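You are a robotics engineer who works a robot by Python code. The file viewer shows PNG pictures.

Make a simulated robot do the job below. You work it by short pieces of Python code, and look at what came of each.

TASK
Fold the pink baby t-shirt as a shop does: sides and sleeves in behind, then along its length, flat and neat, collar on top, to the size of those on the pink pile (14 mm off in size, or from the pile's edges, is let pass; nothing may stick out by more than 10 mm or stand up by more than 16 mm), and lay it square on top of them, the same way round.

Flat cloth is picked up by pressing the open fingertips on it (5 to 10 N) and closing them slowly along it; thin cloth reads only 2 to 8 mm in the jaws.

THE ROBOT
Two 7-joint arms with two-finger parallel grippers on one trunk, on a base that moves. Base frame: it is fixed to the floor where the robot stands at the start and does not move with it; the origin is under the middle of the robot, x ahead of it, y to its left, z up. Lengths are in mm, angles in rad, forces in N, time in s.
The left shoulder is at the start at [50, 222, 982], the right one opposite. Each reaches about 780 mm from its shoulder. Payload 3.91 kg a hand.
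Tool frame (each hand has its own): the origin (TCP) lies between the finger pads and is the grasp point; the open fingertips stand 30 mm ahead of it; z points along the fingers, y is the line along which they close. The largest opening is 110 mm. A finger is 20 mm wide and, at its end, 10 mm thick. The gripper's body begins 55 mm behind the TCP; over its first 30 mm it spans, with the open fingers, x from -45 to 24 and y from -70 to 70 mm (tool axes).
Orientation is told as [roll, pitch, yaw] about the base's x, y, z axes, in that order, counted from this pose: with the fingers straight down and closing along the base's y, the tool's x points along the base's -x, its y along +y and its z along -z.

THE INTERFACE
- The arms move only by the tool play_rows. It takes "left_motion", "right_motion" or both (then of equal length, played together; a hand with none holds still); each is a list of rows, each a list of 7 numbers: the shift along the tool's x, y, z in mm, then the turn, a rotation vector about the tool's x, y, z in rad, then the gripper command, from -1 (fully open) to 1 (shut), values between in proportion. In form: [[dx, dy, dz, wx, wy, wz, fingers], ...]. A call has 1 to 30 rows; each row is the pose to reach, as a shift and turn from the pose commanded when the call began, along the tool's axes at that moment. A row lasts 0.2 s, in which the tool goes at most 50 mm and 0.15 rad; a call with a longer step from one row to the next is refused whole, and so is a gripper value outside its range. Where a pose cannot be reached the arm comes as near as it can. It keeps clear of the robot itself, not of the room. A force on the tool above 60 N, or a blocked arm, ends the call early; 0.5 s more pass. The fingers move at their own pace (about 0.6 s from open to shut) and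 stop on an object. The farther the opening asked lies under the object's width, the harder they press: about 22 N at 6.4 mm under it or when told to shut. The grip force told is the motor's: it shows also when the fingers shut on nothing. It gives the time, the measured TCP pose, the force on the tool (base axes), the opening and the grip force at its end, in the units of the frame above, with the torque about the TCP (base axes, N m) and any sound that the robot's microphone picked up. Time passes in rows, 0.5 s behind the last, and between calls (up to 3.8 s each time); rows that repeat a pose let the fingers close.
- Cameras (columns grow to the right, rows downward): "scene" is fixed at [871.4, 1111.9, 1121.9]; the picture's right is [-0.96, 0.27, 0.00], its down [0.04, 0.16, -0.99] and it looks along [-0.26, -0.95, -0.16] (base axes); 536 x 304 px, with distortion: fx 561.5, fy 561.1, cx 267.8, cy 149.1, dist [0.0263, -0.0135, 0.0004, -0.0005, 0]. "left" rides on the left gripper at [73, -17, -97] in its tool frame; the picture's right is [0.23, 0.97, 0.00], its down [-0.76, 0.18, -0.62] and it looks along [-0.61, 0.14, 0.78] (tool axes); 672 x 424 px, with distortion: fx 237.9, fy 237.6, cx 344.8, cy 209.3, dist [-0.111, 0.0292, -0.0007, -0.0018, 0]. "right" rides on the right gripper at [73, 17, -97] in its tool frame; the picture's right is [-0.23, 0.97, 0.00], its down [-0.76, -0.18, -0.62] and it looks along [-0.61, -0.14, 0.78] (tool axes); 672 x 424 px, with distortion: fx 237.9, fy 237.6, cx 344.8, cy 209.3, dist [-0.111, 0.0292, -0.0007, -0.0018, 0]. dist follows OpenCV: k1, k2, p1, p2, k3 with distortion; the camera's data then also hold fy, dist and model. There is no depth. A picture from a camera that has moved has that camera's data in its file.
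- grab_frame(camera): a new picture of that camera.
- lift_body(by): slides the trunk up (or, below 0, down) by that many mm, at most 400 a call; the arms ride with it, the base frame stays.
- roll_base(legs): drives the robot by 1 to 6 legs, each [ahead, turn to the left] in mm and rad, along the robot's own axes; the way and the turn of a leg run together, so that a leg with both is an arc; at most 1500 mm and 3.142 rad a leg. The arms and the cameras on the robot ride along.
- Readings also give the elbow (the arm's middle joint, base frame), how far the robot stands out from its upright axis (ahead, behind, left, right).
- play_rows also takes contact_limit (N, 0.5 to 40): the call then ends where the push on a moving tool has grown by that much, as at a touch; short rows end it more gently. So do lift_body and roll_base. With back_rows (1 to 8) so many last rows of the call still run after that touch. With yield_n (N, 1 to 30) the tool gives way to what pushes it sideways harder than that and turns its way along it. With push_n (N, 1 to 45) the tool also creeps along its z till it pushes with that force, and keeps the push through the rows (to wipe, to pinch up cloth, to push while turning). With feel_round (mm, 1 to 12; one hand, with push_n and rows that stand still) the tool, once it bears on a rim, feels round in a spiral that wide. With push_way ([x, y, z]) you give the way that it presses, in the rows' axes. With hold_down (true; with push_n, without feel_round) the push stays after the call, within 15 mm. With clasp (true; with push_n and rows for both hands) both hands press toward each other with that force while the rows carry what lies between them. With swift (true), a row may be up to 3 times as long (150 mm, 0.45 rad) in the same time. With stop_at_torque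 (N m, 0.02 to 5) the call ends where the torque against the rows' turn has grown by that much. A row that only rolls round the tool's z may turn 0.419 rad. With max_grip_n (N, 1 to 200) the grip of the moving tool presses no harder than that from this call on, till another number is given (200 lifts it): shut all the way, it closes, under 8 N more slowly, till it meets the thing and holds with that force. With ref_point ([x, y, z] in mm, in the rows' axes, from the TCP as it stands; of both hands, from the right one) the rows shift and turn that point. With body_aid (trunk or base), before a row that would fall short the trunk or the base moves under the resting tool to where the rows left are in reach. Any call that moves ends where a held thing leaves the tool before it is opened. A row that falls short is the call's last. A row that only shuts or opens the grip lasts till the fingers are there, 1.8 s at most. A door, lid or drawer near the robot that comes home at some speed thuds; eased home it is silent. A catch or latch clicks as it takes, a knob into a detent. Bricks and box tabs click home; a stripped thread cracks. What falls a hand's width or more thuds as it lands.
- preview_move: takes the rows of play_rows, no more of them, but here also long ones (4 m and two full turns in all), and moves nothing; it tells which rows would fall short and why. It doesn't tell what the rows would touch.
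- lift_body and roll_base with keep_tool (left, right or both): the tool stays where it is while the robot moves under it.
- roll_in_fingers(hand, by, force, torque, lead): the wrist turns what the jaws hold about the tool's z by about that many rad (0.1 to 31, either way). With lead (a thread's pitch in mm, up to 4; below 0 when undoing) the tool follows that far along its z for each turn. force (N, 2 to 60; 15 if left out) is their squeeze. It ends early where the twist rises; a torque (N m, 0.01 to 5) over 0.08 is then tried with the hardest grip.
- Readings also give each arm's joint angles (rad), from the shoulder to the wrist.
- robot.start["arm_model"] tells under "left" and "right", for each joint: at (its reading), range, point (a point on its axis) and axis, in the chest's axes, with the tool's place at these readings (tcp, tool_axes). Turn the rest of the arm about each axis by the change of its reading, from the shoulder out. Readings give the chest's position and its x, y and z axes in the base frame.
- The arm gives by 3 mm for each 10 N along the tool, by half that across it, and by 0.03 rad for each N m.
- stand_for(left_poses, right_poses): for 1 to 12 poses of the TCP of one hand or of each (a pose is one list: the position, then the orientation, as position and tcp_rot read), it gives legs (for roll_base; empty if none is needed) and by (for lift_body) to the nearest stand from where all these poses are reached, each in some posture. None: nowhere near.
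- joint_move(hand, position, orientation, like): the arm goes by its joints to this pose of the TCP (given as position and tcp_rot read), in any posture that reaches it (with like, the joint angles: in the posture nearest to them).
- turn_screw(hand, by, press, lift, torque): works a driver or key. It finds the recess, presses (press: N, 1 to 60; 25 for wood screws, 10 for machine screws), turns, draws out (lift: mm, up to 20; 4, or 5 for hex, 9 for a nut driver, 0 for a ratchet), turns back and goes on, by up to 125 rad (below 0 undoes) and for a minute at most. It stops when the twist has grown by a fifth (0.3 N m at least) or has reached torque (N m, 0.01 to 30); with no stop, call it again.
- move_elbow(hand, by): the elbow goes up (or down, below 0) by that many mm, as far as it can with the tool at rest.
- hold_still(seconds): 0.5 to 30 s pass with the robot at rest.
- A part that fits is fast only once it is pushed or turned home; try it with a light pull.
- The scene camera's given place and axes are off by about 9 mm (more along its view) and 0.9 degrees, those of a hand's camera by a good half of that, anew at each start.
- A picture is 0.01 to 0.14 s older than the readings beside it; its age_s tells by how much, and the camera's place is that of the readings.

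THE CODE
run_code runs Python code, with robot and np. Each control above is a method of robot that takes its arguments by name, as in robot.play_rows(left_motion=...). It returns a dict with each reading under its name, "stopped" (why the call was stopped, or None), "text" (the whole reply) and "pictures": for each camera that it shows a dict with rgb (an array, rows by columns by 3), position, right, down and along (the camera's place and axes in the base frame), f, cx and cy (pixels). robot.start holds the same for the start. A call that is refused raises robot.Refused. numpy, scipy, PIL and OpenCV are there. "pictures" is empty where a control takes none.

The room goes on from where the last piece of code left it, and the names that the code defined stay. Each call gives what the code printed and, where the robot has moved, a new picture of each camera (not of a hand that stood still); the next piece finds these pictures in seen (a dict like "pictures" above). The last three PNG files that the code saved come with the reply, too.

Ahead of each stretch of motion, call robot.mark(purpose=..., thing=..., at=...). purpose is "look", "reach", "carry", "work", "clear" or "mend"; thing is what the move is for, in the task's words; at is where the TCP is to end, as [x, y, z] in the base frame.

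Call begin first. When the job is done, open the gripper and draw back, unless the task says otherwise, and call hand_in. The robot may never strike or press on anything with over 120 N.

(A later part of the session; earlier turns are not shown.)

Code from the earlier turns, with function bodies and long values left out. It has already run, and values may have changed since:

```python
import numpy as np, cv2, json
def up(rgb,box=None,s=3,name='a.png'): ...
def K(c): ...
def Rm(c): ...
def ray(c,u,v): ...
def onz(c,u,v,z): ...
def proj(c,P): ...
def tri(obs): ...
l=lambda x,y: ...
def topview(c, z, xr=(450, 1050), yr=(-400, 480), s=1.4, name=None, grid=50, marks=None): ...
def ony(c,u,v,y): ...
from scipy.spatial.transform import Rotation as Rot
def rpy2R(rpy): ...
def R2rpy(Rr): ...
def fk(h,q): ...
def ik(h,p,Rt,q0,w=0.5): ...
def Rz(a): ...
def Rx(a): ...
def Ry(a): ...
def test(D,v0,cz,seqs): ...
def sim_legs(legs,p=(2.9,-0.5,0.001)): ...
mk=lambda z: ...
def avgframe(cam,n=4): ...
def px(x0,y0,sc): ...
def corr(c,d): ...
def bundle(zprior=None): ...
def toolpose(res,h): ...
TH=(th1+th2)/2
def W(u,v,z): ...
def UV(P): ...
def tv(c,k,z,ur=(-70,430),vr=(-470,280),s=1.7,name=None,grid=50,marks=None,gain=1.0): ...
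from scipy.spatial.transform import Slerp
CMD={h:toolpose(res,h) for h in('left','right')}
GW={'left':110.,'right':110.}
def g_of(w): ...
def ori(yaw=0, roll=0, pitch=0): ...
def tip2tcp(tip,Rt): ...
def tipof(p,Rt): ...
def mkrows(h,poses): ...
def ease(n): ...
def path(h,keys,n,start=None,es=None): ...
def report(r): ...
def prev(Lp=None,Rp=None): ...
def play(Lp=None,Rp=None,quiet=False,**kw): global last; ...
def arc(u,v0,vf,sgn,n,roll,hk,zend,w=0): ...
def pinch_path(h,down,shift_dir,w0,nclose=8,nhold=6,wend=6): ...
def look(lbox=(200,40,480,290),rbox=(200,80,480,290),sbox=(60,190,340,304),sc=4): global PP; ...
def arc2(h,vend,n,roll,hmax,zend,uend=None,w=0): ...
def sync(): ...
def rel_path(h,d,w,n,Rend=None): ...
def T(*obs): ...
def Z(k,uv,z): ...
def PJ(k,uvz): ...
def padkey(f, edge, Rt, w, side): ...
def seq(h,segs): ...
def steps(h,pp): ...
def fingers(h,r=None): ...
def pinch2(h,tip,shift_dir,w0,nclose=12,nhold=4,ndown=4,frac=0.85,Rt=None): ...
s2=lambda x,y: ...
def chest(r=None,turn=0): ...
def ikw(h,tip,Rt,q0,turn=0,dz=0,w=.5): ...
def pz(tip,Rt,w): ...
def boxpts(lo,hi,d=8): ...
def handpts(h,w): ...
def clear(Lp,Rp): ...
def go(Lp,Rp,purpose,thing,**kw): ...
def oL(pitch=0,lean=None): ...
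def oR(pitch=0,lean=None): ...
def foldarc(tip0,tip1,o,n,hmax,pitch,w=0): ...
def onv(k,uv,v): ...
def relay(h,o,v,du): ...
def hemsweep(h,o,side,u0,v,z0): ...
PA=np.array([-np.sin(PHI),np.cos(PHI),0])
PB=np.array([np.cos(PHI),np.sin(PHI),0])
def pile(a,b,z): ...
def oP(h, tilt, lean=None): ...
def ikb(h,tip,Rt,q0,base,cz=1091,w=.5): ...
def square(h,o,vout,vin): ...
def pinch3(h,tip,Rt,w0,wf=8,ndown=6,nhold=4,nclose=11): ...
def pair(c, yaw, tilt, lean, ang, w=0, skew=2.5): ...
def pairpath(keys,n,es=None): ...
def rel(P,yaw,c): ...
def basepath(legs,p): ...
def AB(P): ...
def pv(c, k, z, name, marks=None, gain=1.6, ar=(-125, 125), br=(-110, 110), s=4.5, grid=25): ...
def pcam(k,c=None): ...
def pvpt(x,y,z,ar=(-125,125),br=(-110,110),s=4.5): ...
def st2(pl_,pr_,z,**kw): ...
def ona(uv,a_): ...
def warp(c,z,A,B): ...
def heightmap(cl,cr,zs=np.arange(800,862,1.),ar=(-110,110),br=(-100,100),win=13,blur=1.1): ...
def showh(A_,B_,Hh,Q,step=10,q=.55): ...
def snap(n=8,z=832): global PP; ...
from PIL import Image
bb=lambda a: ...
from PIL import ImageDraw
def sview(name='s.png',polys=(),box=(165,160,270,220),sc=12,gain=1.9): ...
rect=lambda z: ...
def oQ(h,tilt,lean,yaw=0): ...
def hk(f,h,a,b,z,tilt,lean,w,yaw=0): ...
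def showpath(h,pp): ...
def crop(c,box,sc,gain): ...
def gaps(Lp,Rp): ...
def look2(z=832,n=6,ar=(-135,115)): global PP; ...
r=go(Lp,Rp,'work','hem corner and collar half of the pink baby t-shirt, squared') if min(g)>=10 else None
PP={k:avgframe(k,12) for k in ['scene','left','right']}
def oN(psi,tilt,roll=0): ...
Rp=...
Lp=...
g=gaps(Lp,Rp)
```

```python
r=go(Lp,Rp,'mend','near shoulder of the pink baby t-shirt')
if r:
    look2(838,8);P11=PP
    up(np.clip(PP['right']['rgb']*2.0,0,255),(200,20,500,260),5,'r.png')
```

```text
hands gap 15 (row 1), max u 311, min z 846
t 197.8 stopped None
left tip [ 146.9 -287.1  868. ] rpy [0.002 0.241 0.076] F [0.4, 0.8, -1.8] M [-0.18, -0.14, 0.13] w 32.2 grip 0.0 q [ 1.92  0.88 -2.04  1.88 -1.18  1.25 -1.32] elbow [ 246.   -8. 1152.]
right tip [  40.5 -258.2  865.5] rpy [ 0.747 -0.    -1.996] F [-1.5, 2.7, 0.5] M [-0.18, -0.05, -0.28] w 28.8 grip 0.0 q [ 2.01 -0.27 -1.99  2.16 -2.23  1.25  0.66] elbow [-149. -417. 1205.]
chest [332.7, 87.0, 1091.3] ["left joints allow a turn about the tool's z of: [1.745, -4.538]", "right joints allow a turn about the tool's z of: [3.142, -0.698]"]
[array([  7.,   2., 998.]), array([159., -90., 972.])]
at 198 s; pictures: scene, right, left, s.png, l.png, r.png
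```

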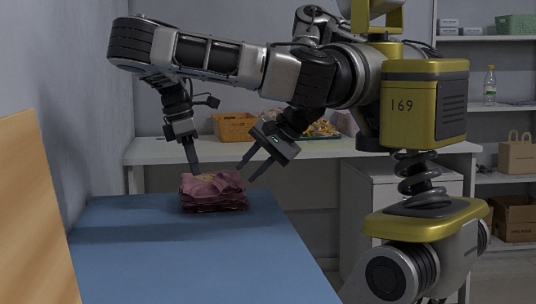

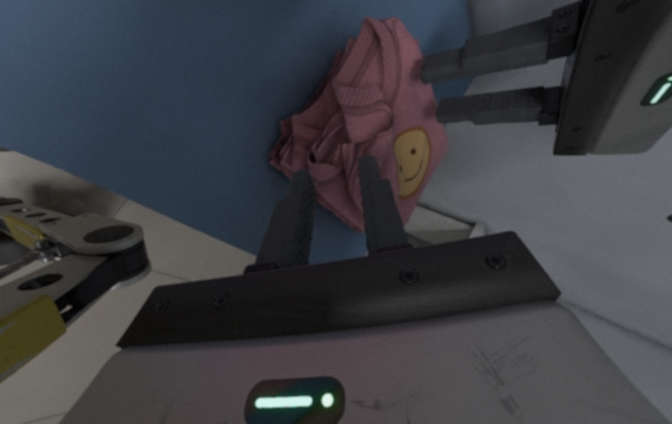

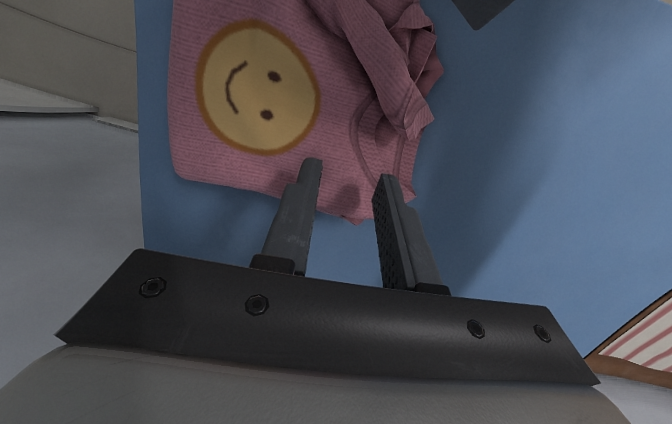

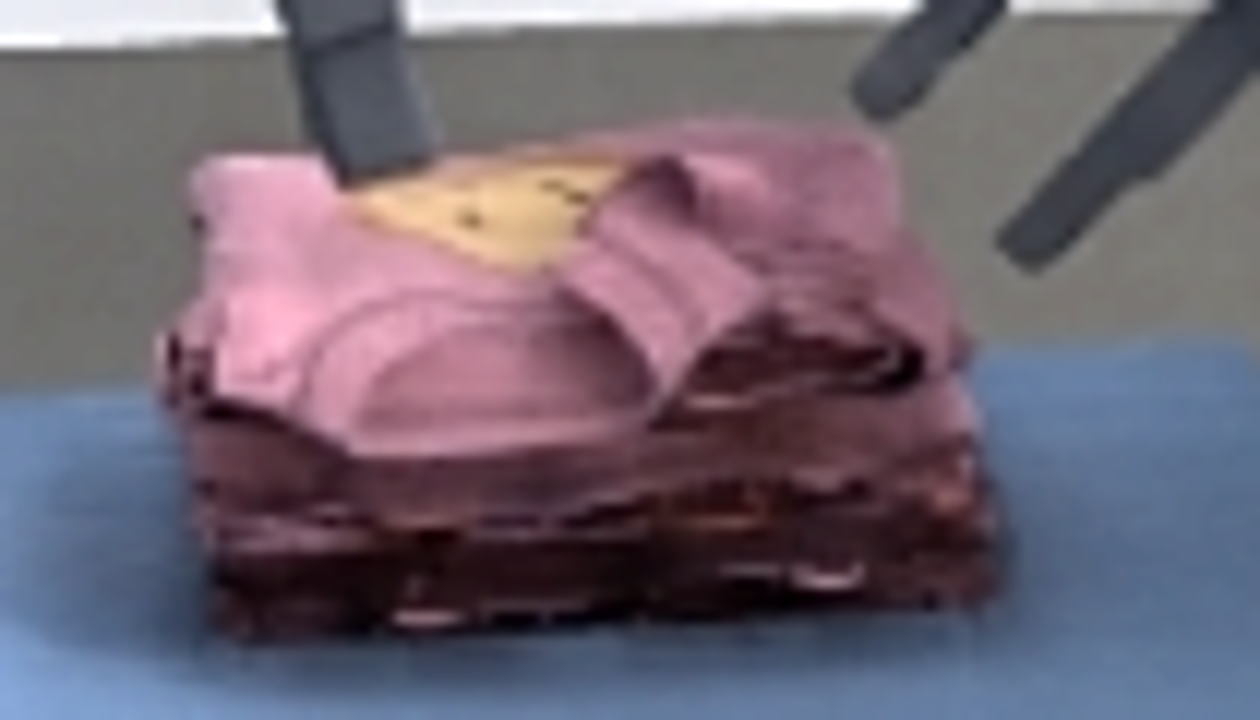

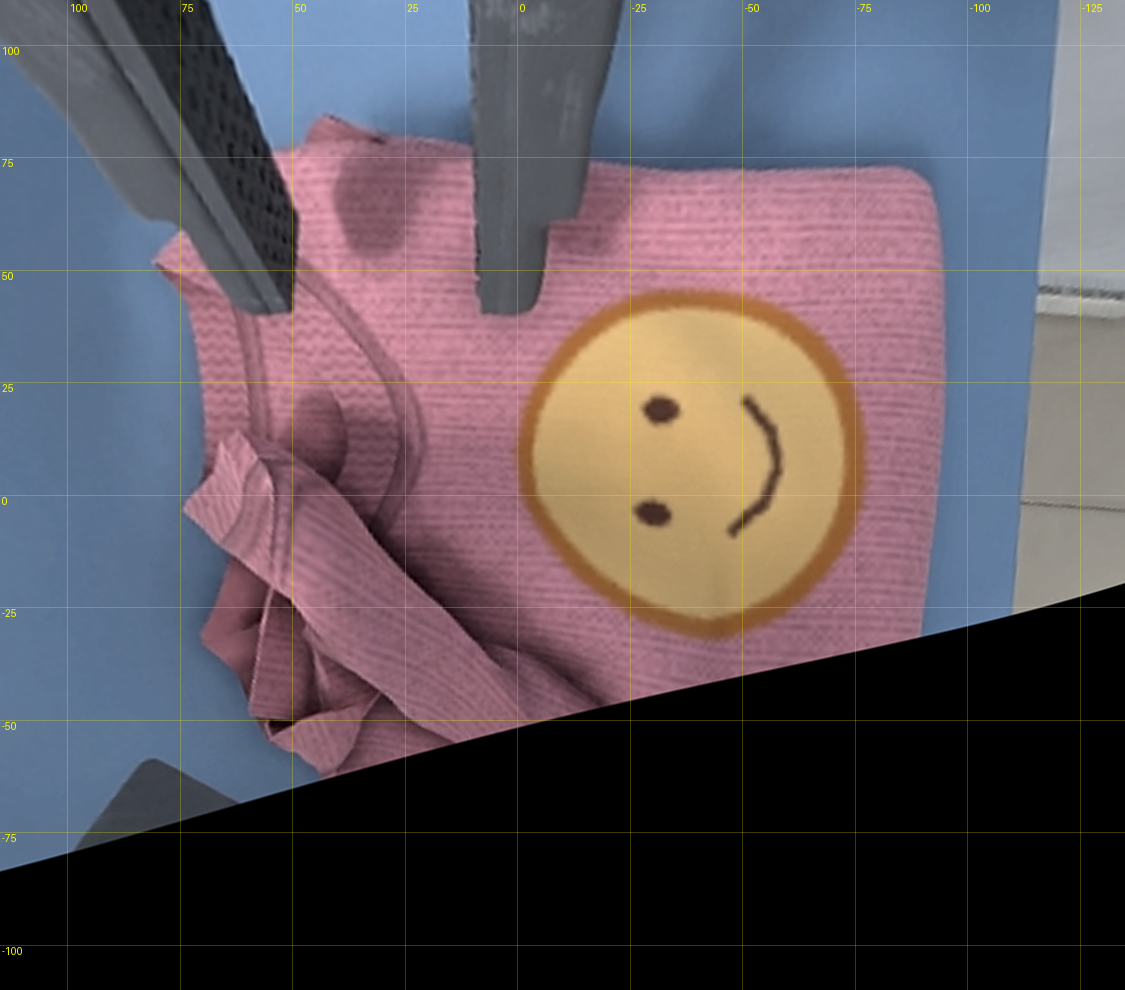

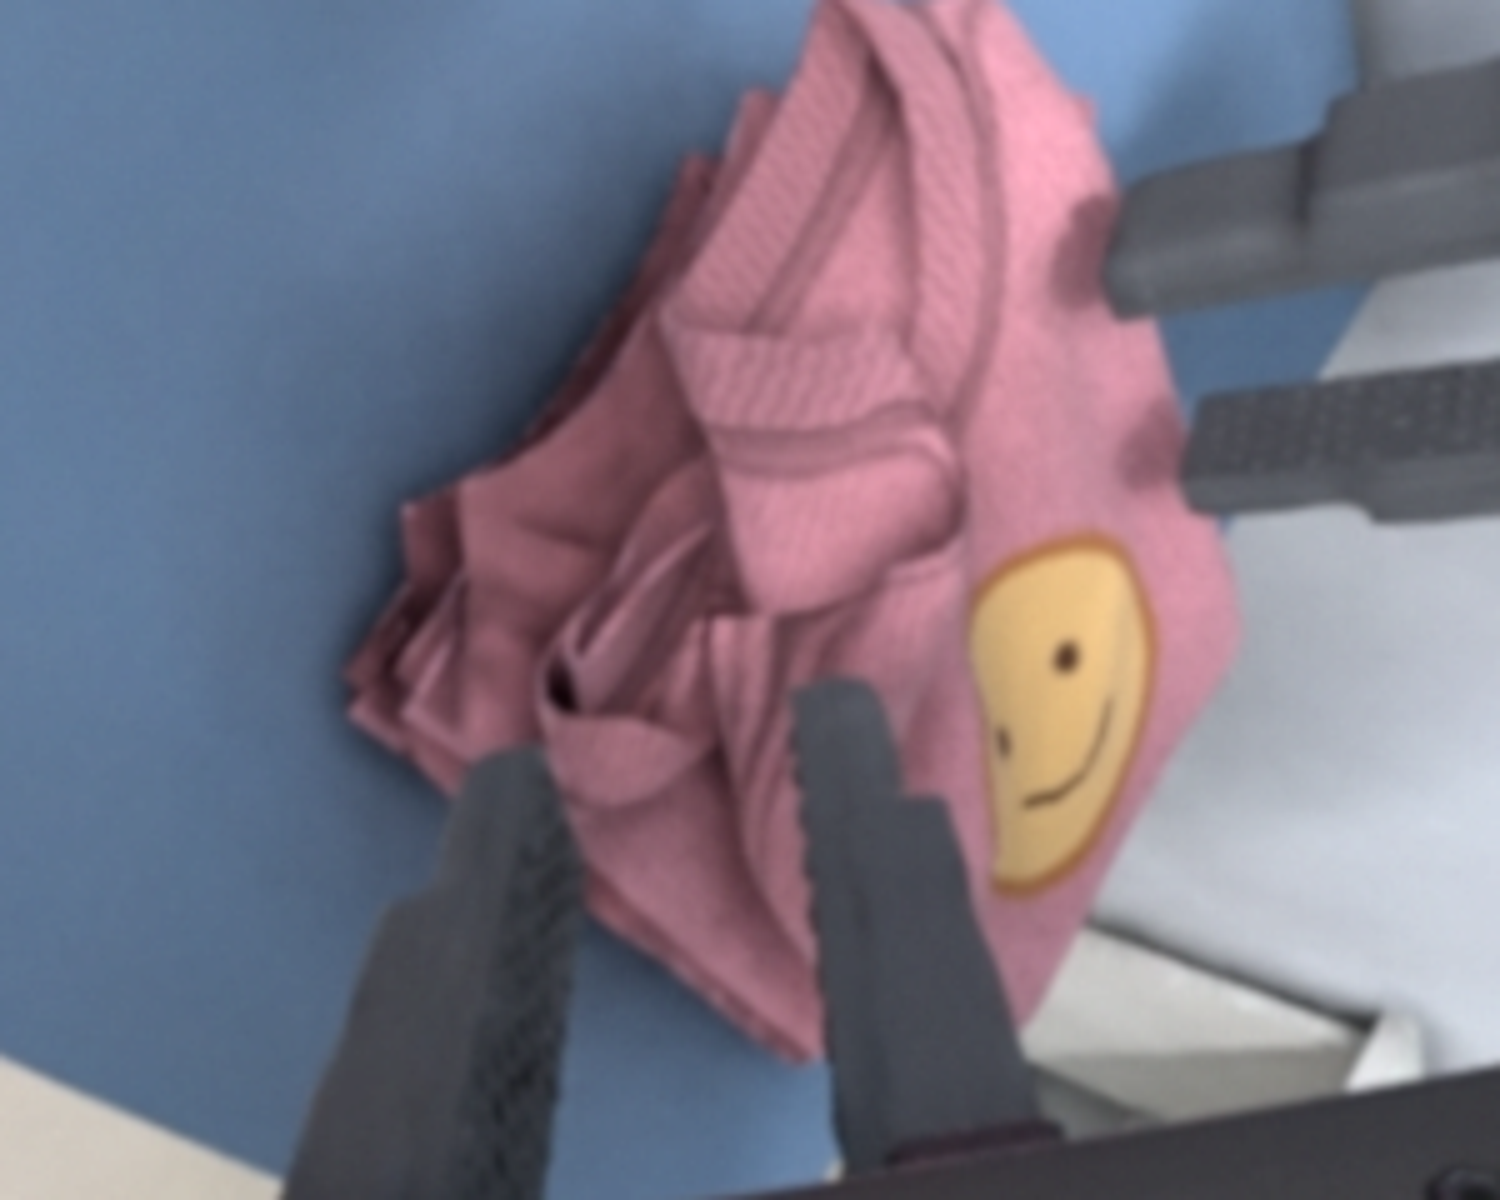

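```python
up(np.clip(PP['left']['rgb']*2.1,0,255),(320,0,470,150),8,'l.png')
sview(gain=2.2,box=(200,165,262,210),sc=20)
def T2(*obs):
    P,e=tri([(pcam(k),*uv) for k,uv in obs]);return np.round([P[1],P[0],P[2]],1).tolist(),np.round(e,1).tolist()
pr=px(200,20,5);ps=px(200,165,20)
def epi(name,box,sc,k,obs):
    im=Image.open(name);d=ImageDraw.Draw(im);c=pcam(k)
    for i,(k2,uv) in enumerate(obs):
        c2=pcam(k2);dv=ray(c2,*uv);o=c2['position'];pts=[]
        for z in range(810,866,10):
            q=proj(c,o+dv*(z-o[2])/dv[2])[0];q=((q[0]-box[0]+.5)*sc,(q[1]-box[1]+.5)*sc);pts.append(q);d.text(q,'%d:%d'%(i,z-800),fill='yellow')
        d.line(pts,fill='lime')
    im.save(name)
obs=[('right',pr(*q)) for q in((660,312),(715,450),(752,603),(712,618),(538,680),(610,805))]
epi('l.png',(320,0),8,'left',obs)
```

```text
at 198 s; pictures: s.png, l.png
```

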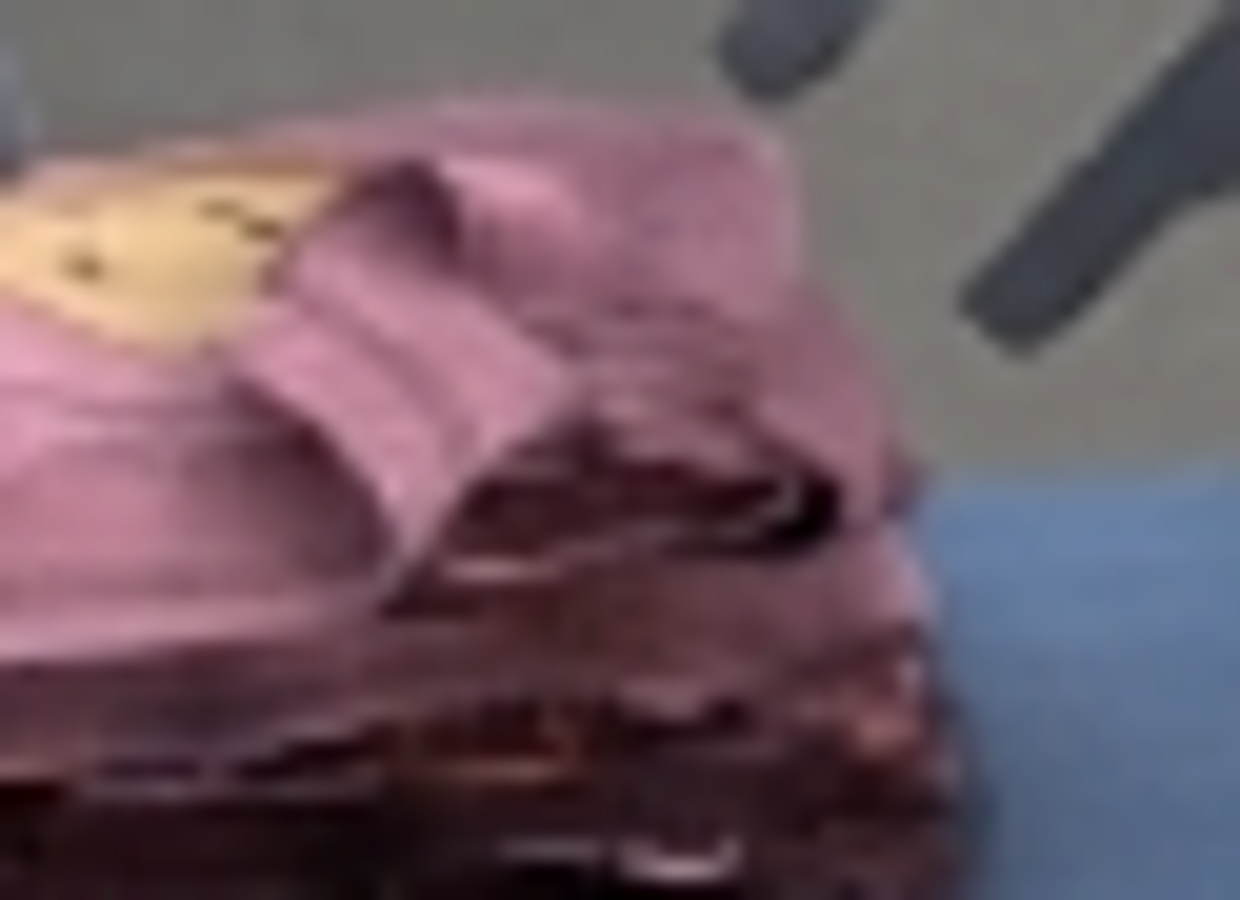

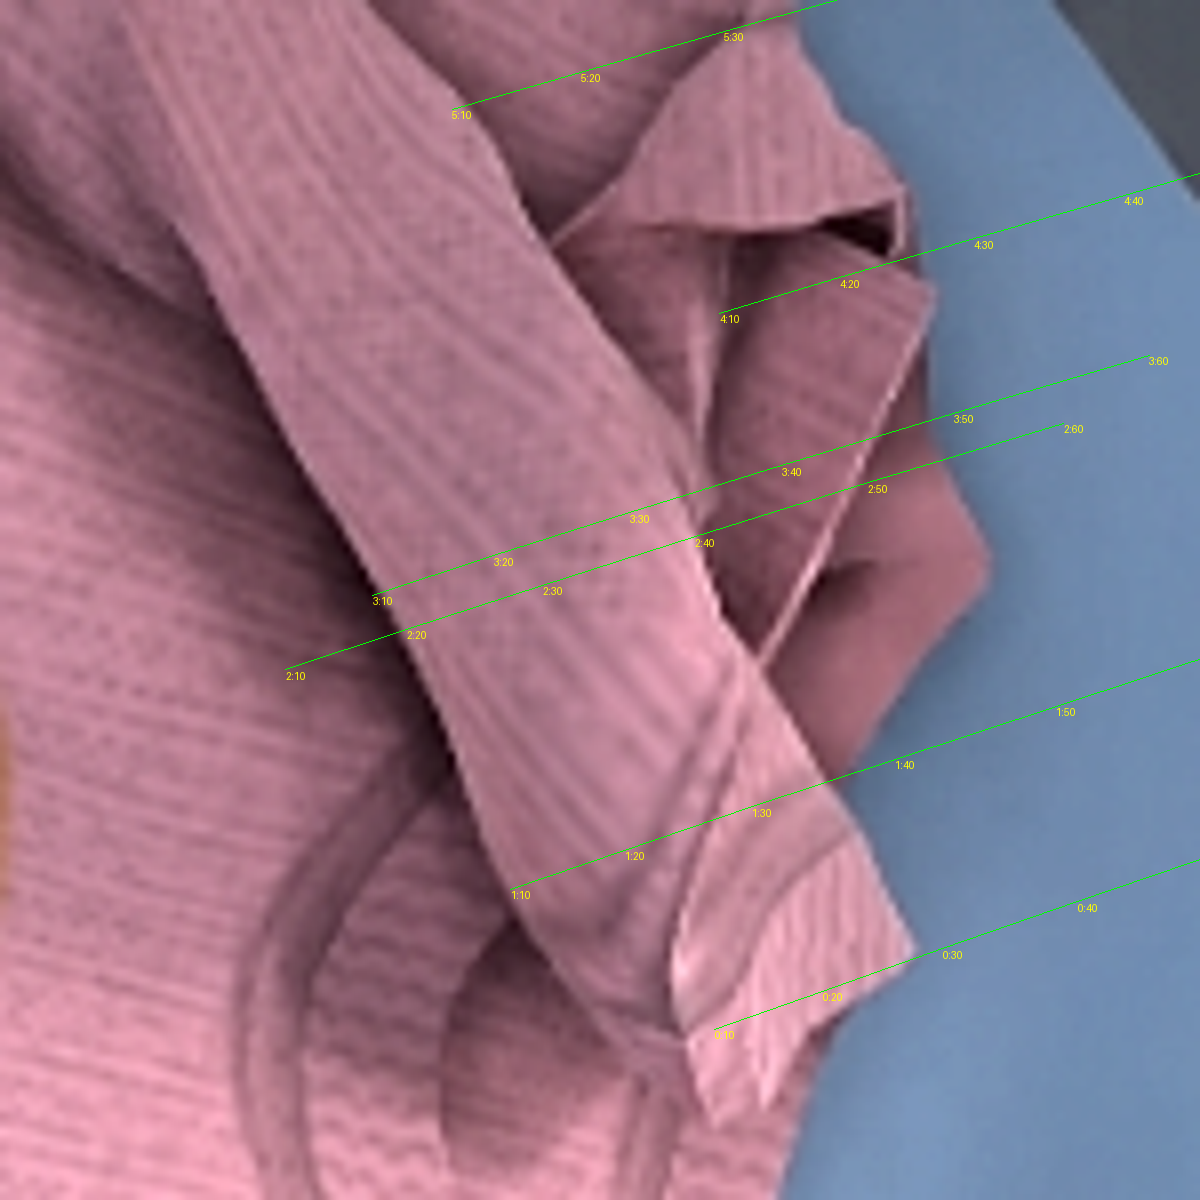

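```python
pl=px(320,0,8)
for nm,l_,s_,r_ in (('collar pt',(915,950),(405,590),(660,312)),('stitch',(855,828),(462,478),(715,450)),('corner',(722,622),(565,378),(752,603)),('pleat',(692,505),(590,412),(712,618)),('band top',(765,1108),(222,368),(850,335)),('hem loop',(905,190),(838,500),(545,715)),('hem inner',(933,292),(745,515),(588,705))):
    print(nm,T2(('left',pl(*l_)),('scene',ps(*s_))),T2(('left',pl(*l_)),('scene',ps(*s_)),('right',pr(*r_))))
print('crest',T2(('left',pl(470,690)),('scene',ps(400,165))))
print('fingers in scene',ona(ps(965,300),68),ona(ps(1020,355),70))
for psi in(.6,.9,1.15):
  for tl in(.9,1.05,1.2):
    pp=path('right',[(1,pile(58,-8,842),oN(psi,tl),26)],10)
    t=robot.preview_move(right_motion=mkrows('right',pp))['text']
    pp2=pp+path('right',[(1,pile(68,-45,842),oN(psi-.5,tl),26)],10,start=(tipof(*pp[-1][:2]),pp[-1][1],26))
    print(psi,tl,t[:150],'|',robot.preview_move(right_motion=mkrows('right',pp2))['text'][:150])
```

```text
collar pt ([79.7, -3.4, 825.1], [[-0.3, 0.6], [0.2, -0.0]]) ([78.9, -3.1, 825.9], [[-1.0, 0.9], [0.0, -0.4], [-1.7, 0.0]])
stitch ([67.4, -11.3, 834.5], [[-0.0, 0.0], [0.0, -0.0]]) ([65.3, -12.3, 835.0], [[-2.2, -2.3], [0.3, -0.4], [-0.5, -3.7]])
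corner ([50.2, -24.1, 841.1], [[1.3, -3.0], [-0.8, 0.2]]) ([48.6, -25.5, 840.9], [[-0.5, -6.1], [-0.3, 0.1], [0.7, -4.0]])
pleat ([46.3, -29.8, 836.4], [[-0.4, 0.9], [0.2, -0.1]]) ([46.5, -30.5, 835.5], [[-0.1, 0.0], [0.6, 0.3], [1.8, -0.9]])
band top ([62.3, 13.0, 847.8], [[-1.1, 2.5], [0.7, -0.0]]) ([61.9, 11.8, 846.4], [[-1.7, 0.1], [1.3, 0.5], [3.1, -2.9]])
hem loop ([58.1, -56.9, 827.2], [[-1.0, 2.2], [0.5, -0.2]]) ([57.9, -57.4, 827.0], [[-1.2, 1.3], [0.7, -0.2], [0.4, -1.1]])
hem inner ([62.0, -48.0, 827.9], [[-3.0, 6.5], [1.6, -0.6]]) ([58.3, -50.0, 829.0], [[-6.8, 0.9], [2.1, -1.5], [-1.6, -7.4]])
crest ([28.8, -10.6, 862.9], [[-0.1, 0.2], [0.0, -0.0]])
fingers in scene [ 68.  -69.2 851.4] [ 70.  -75.1 845.1]
0.6 0.9 every row is in reach | every row is in reach
0.6 1.05 every row is in reach | right hand would fall short: row 18, 19, 20 (row 18: joint 2, 5 at its end (1 is at the shoulder); short by 5.0 mm and 0.07 rad; another posture of th
0.6 1.2 every row is in reach | right hand would fall short: row 15, 16, 17, 18, 19, 20 (row 15: joint 2, 5 at its end (1 is at the shoulder); short by 5.0 mm and 0.07 rad; another p
0.9 0.9 every row is in reach | every row is in reach
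0.9 1.05 every row is in reach | every row is in reach
0.9 1.2 right hand would fall short: row 9, 10 (row 9: joint 2, 5, 6 at its end (1 is at the shoulder); short by 7.0 mm and 0.052 rad; the last pose is in rea | right hand would fall short: row 9, 10, 11, 12, 13, 14, 15, 16, 17, 18, 19, 20 (row 9: joint 2, 5, 6 at its end (1 is at the shoulder); short by 7.0 m
1.15 0.9 right hand would fall short: row 8, 9, 10 (row 8: joint 2, 6 at its end (1 is at the shoulder); short by 5.0 mm and 0.035 rad; no clear posture reache | right hand would fall short: row 8, 9, 10, 11, 12, 13 (row 8: joint 2, 6 at its end (1 is at the shoulder); short by 5.0 mm and 0.035 rad; another pos
1.15 1.05 right hand would fall short: row 7, 8, 9, 10 (row 7: joint 2, 6 at its end (1 is at the shoulder); short by 5.0 mm and 0.052 rad; no clear posture rea | right hand would fall short: row 7, 8, 9, 10, 11, 12, 13, 14 (row 7: joint 2, 6 at its end (1 is at the shoulder); short by 5.0 mm and 0.052 rad; anot
1.15 1.2 right hand would fall short: row 7, 8, 9, 10 (row 7: joint 2, 6 at its end (1 is at the shoulder); short by 11.0 mm and 0.122 rad; no clear posture re | right hand would fall short: row 7, 8, 9, 10, 11, 12, 13, 14, 15, 16, 17, 18, 19, 20 (row 7: joint 2, 6 at its end (1 is at the shoulder); short by 11
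at 198 s; pictures: scene
```

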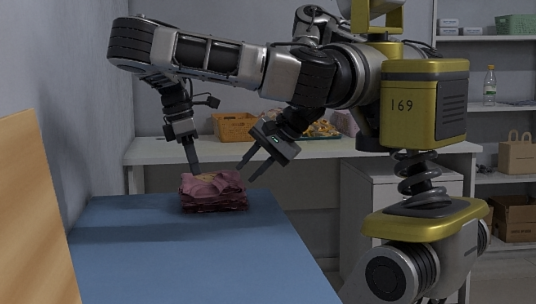

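```python
print(ona(ps(500,570),60),ona(ps(620,545),60))
psi,tl=.62,1.05;Rg=oN(psi,tl)
yv=Rz(-TH)@Rg[:,1];side=-1 if yv[2]>0 else 1;print(side,yv)
din=np.array([-np.sin(psi),np.cos(psi),0])
E=np.array([57.5,-18.7,0])+8.5*din+[0,0,829.5]   # pad edge of the lower finger, in the pile frame
pk=lambda f,e,Rt,w: padkey(f,pile(*e),Rt,w,side)
Rp=seq('right',[([pk(.5,E-27*din+[0,0,11],oN(.58,.98),27),pk(1,E,Rg,26)],11)])
for i in range(1,8):
    w=26*(1-i/7);k=pk(1,E+[0,0,2.5*i/7],Rg,max(w,4));Rp.append((tip2tcp(k[1],Rg),Rg,w))
Rp+=[Rp[-1]]*2
showpath('R',Rp[2:12:2]+Rp[-1:]);print(gaps([CMD['left']+(GW['left'],)]*len(Rp),Rp))
r=go(None,Rp,'mend','near shoulder of the pink baby t-shirt')
if r:
    look2(838,8);up(np.clip(PP['right']['rgb']*2.0,0,255),(220,40,480,260),5,'r.png')
```

```text
[ 60.  -16.3 821.8] [ 60.  -30.2 823.7]
-1 [ 0.42548658 -0.25794983  0.86742323]
R w 28 a 48..68 b -45..-29 z 871 | a 60..81 b -67..-51 z 843
R w 27 a 49..69 b -30..-14 z 864 | a 60..80 b -48..-32 z 834
R w 27 a 46..65 b -17..-2 z 858 | a 56..76 b -34..-18 z 827
R w 26 a 38..57 b -10..6 z 854 | a 48..68 b -25..-9 z 823
R w 26 a 34..53 b -7..9 z 852 | a 44..64 b -22..-6 z 821
R w 0 a 41..60 b -17..-1 z 834 | a 44..63 b -21..-5 z 825
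[70, 66, 59, 52, 45, 38, 31, 27, 24, 23, 23, 25, 27, 30, 32, 35, 37, 39, 39, 39]
hands gap 23 (row 11), max u 246, min z 816
t 206.9 stopped None
left tip [ 147.  -287.   868.2] rpy [0.002 0.241 0.076] F [-1.3, 0.3, 0.5] M [-0.17, -0.31, 0.14] w 32.2 grip 0.2 q [ 1.92  0.88 -2.04  1.88 -1.18  1.25 -1.32] elbow [ 246.   -8. 1152.]
right tip [  92.2 -264.1  833.9] rpy [ 1.056  0.    -2.116] F [-0.7, 2.2, 0.1] M [-0.13, -0.32, -0.09] w 4.2 grip 2.7 q [ 1.62 -0.39 -2.12  1.92 -2.65  1.63  0.69] elbow [-118. -406. 1095.]
chest [332.8, 87.1, 1091.6] ["right joints allow a turn about the tool's z of: [2.443, -3.665]"]
[array([  7.,   2., 998.]), array([168., -50., 914.])]
at 207 s; pictures: scene, right, s.png, l.png, r.png
```

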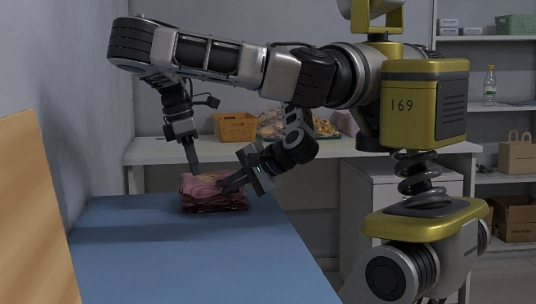

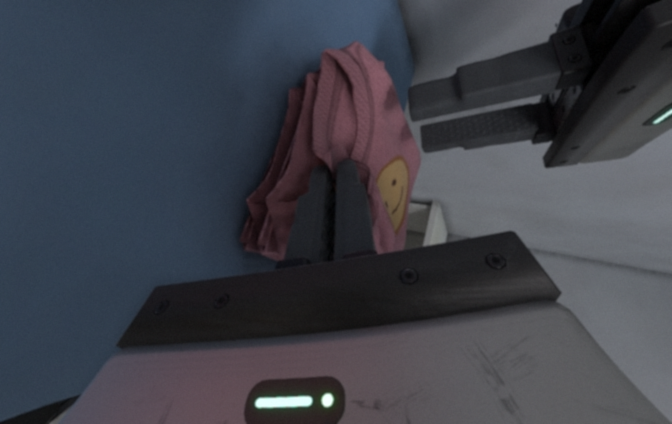

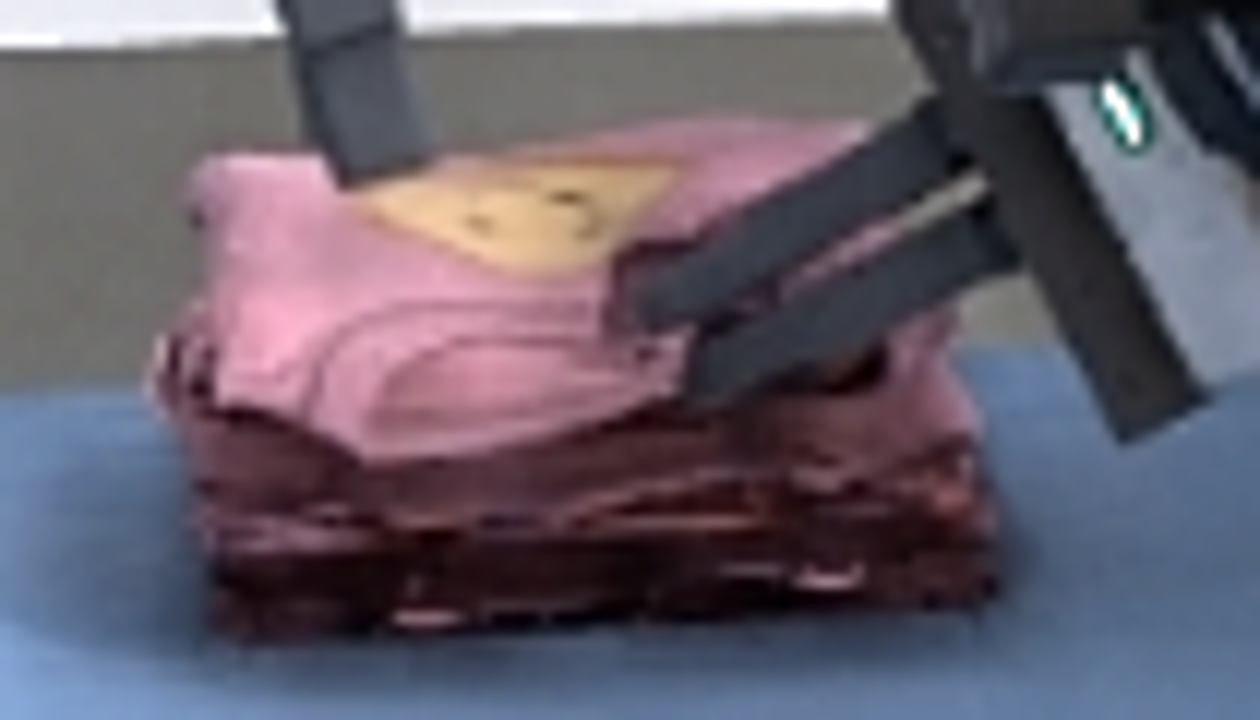

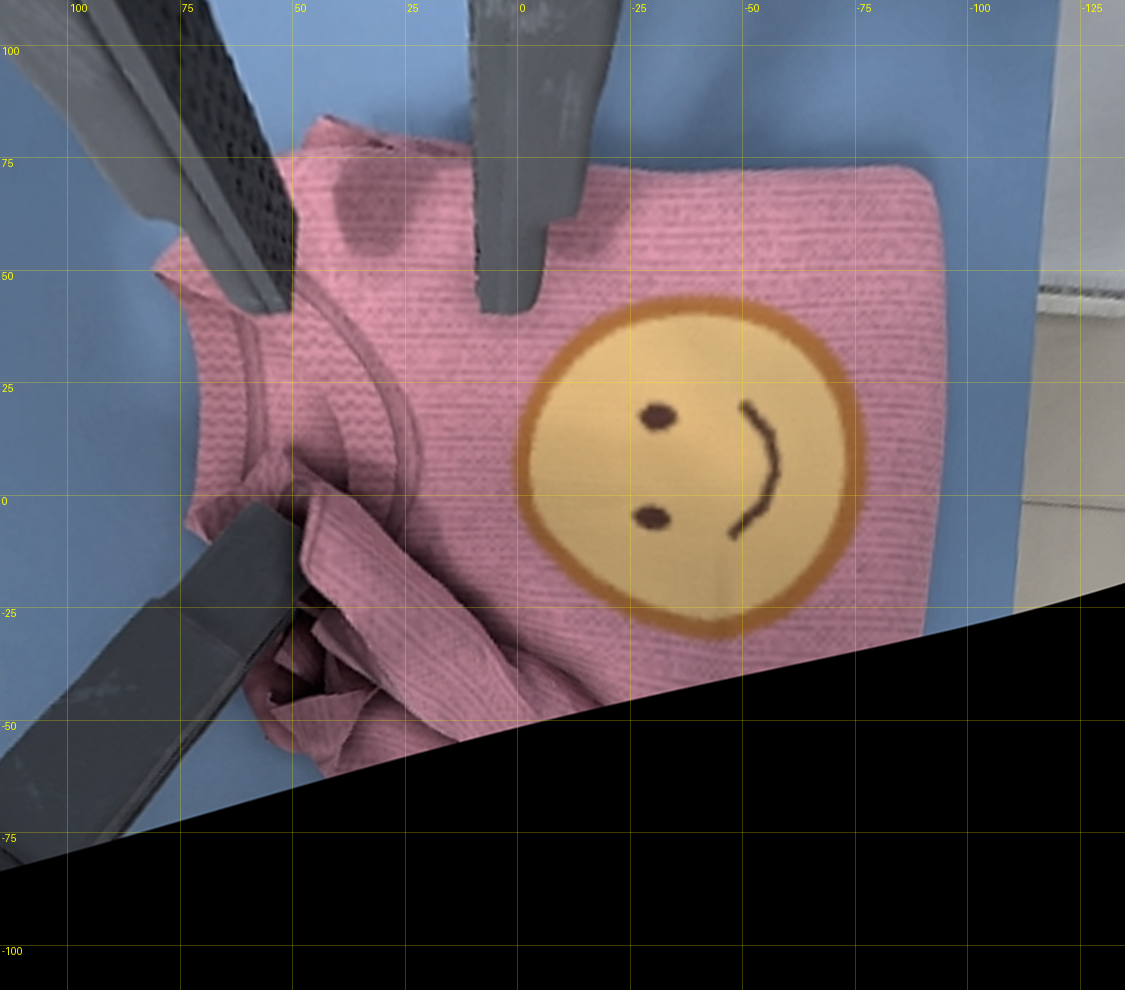

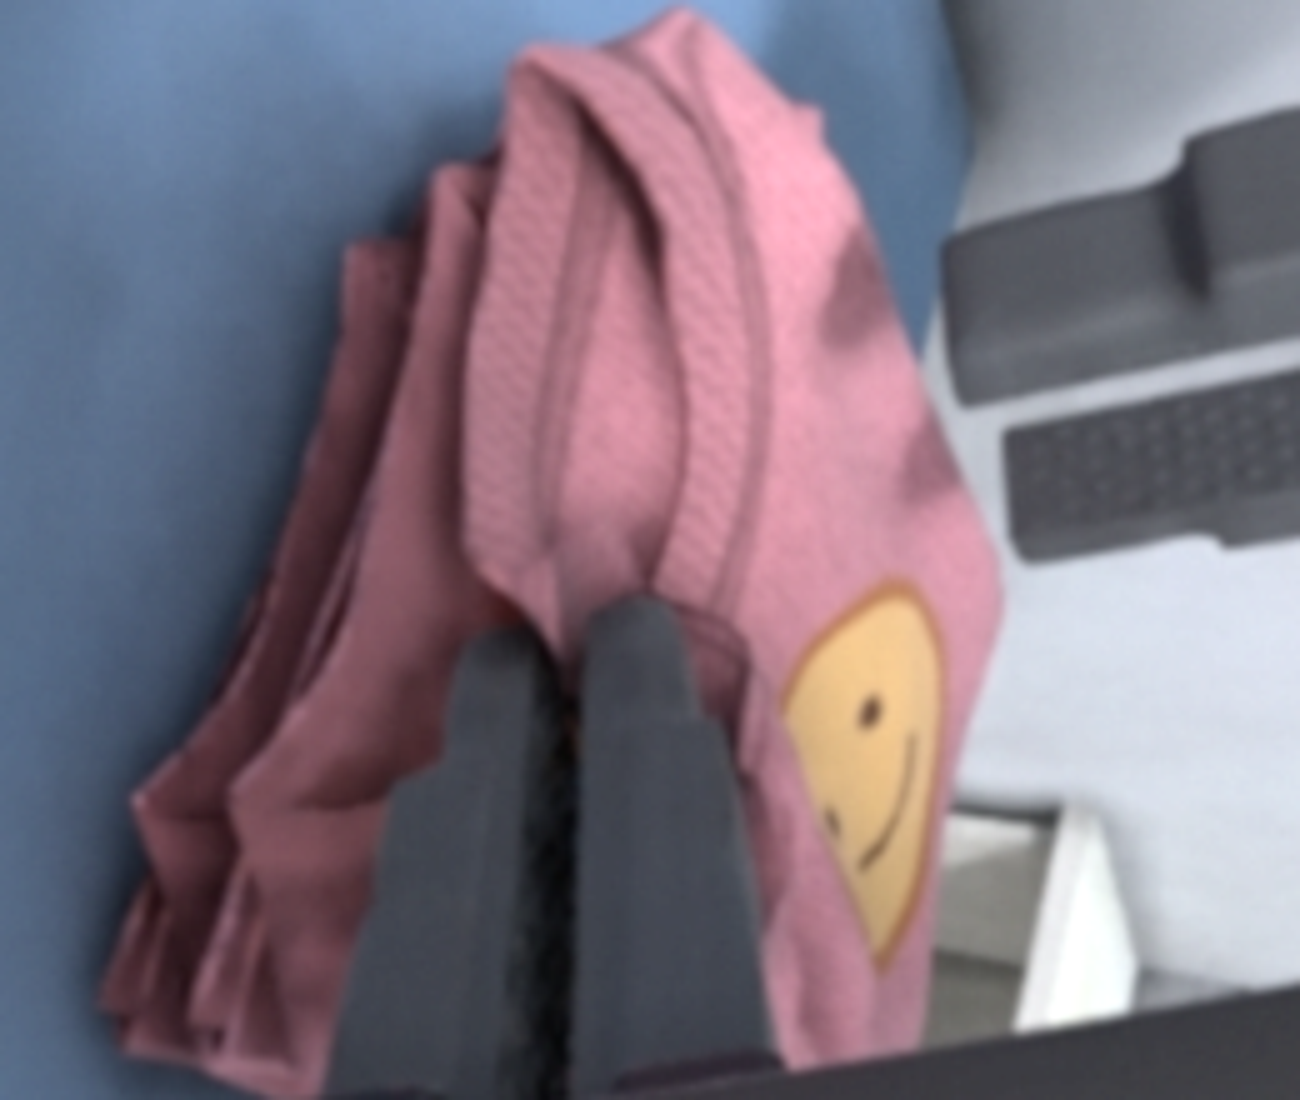

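```python
GW['right']=4
E1=E+[0,0,2.5]
Rp=seq('right',[([pk(1,E1,Rg,16)],3),([pk(.5,E1-24*din+[0,0,9],oN(.6,1.0),20),pk(1,E1-72*din+[0,0,30],oN(.55,.8),20)],9)])
Lp=seq('left',[([hk(1,'left',25,42,872,0,.24,34)],3),([hk(.5,'left',36,22,886,0,.18,36,.1),hk(1,'left',50,-3,880,0,.1,36,.2)],9)])
g=gaps(Lp,Rp);print(g)
r=go(Lp,Rp,'mend','near shoulder seam of the pink baby t-shirt') if min(g)>=10 else None
if r:
    look2(846,8);P12=PP;up(np.clip(PP['right']['rgb']*2.0,0,255),(240,40,480,240),6,'r.png')
```

```text
[35, 32, 30, 30, 30, 29, 27, 24, 21, 22, 25, 27]
hands gap 22 (row 9), max u 246, min z 819
t 210.0 stopped None
left tip [ 100.5 -265.4  879.7] rpy [0.002 0.096 0.276] F [-1.1, -0.5, 0.3] M [0.05, -0.33, 0.14] w 35.2 grip 0.1 q [ 2.04  0.85 -2.09  2.16 -1.32  1.22 -0.8 ] elbow [ 239.   -9. 1178.]
right tip [  35.8 -229.2  868.8] rpy [ 0.801  0.    -2.046] F [0.0, 0.9, -0.7] M [-0.17, -0.14, -0.09] w 18.9 grip 0.1 q [ 1.69 -0.29 -1.86  2.14 -2.36  1.64  0.55] elbow [-131. -428. 1118.]
chest [332.8, 87.0, 1091.3] ["left joints allow a turn about the tool's z of: [2.094, -4.014]", "right joints allow a turn about the tool's z of: [2.967, -1.222]"]
[array([  21.,  -56., 1003.]), array([192., -92., 971.])]
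at 210 s; pictures: scene, right, left, s.png, l.png, r.png
```

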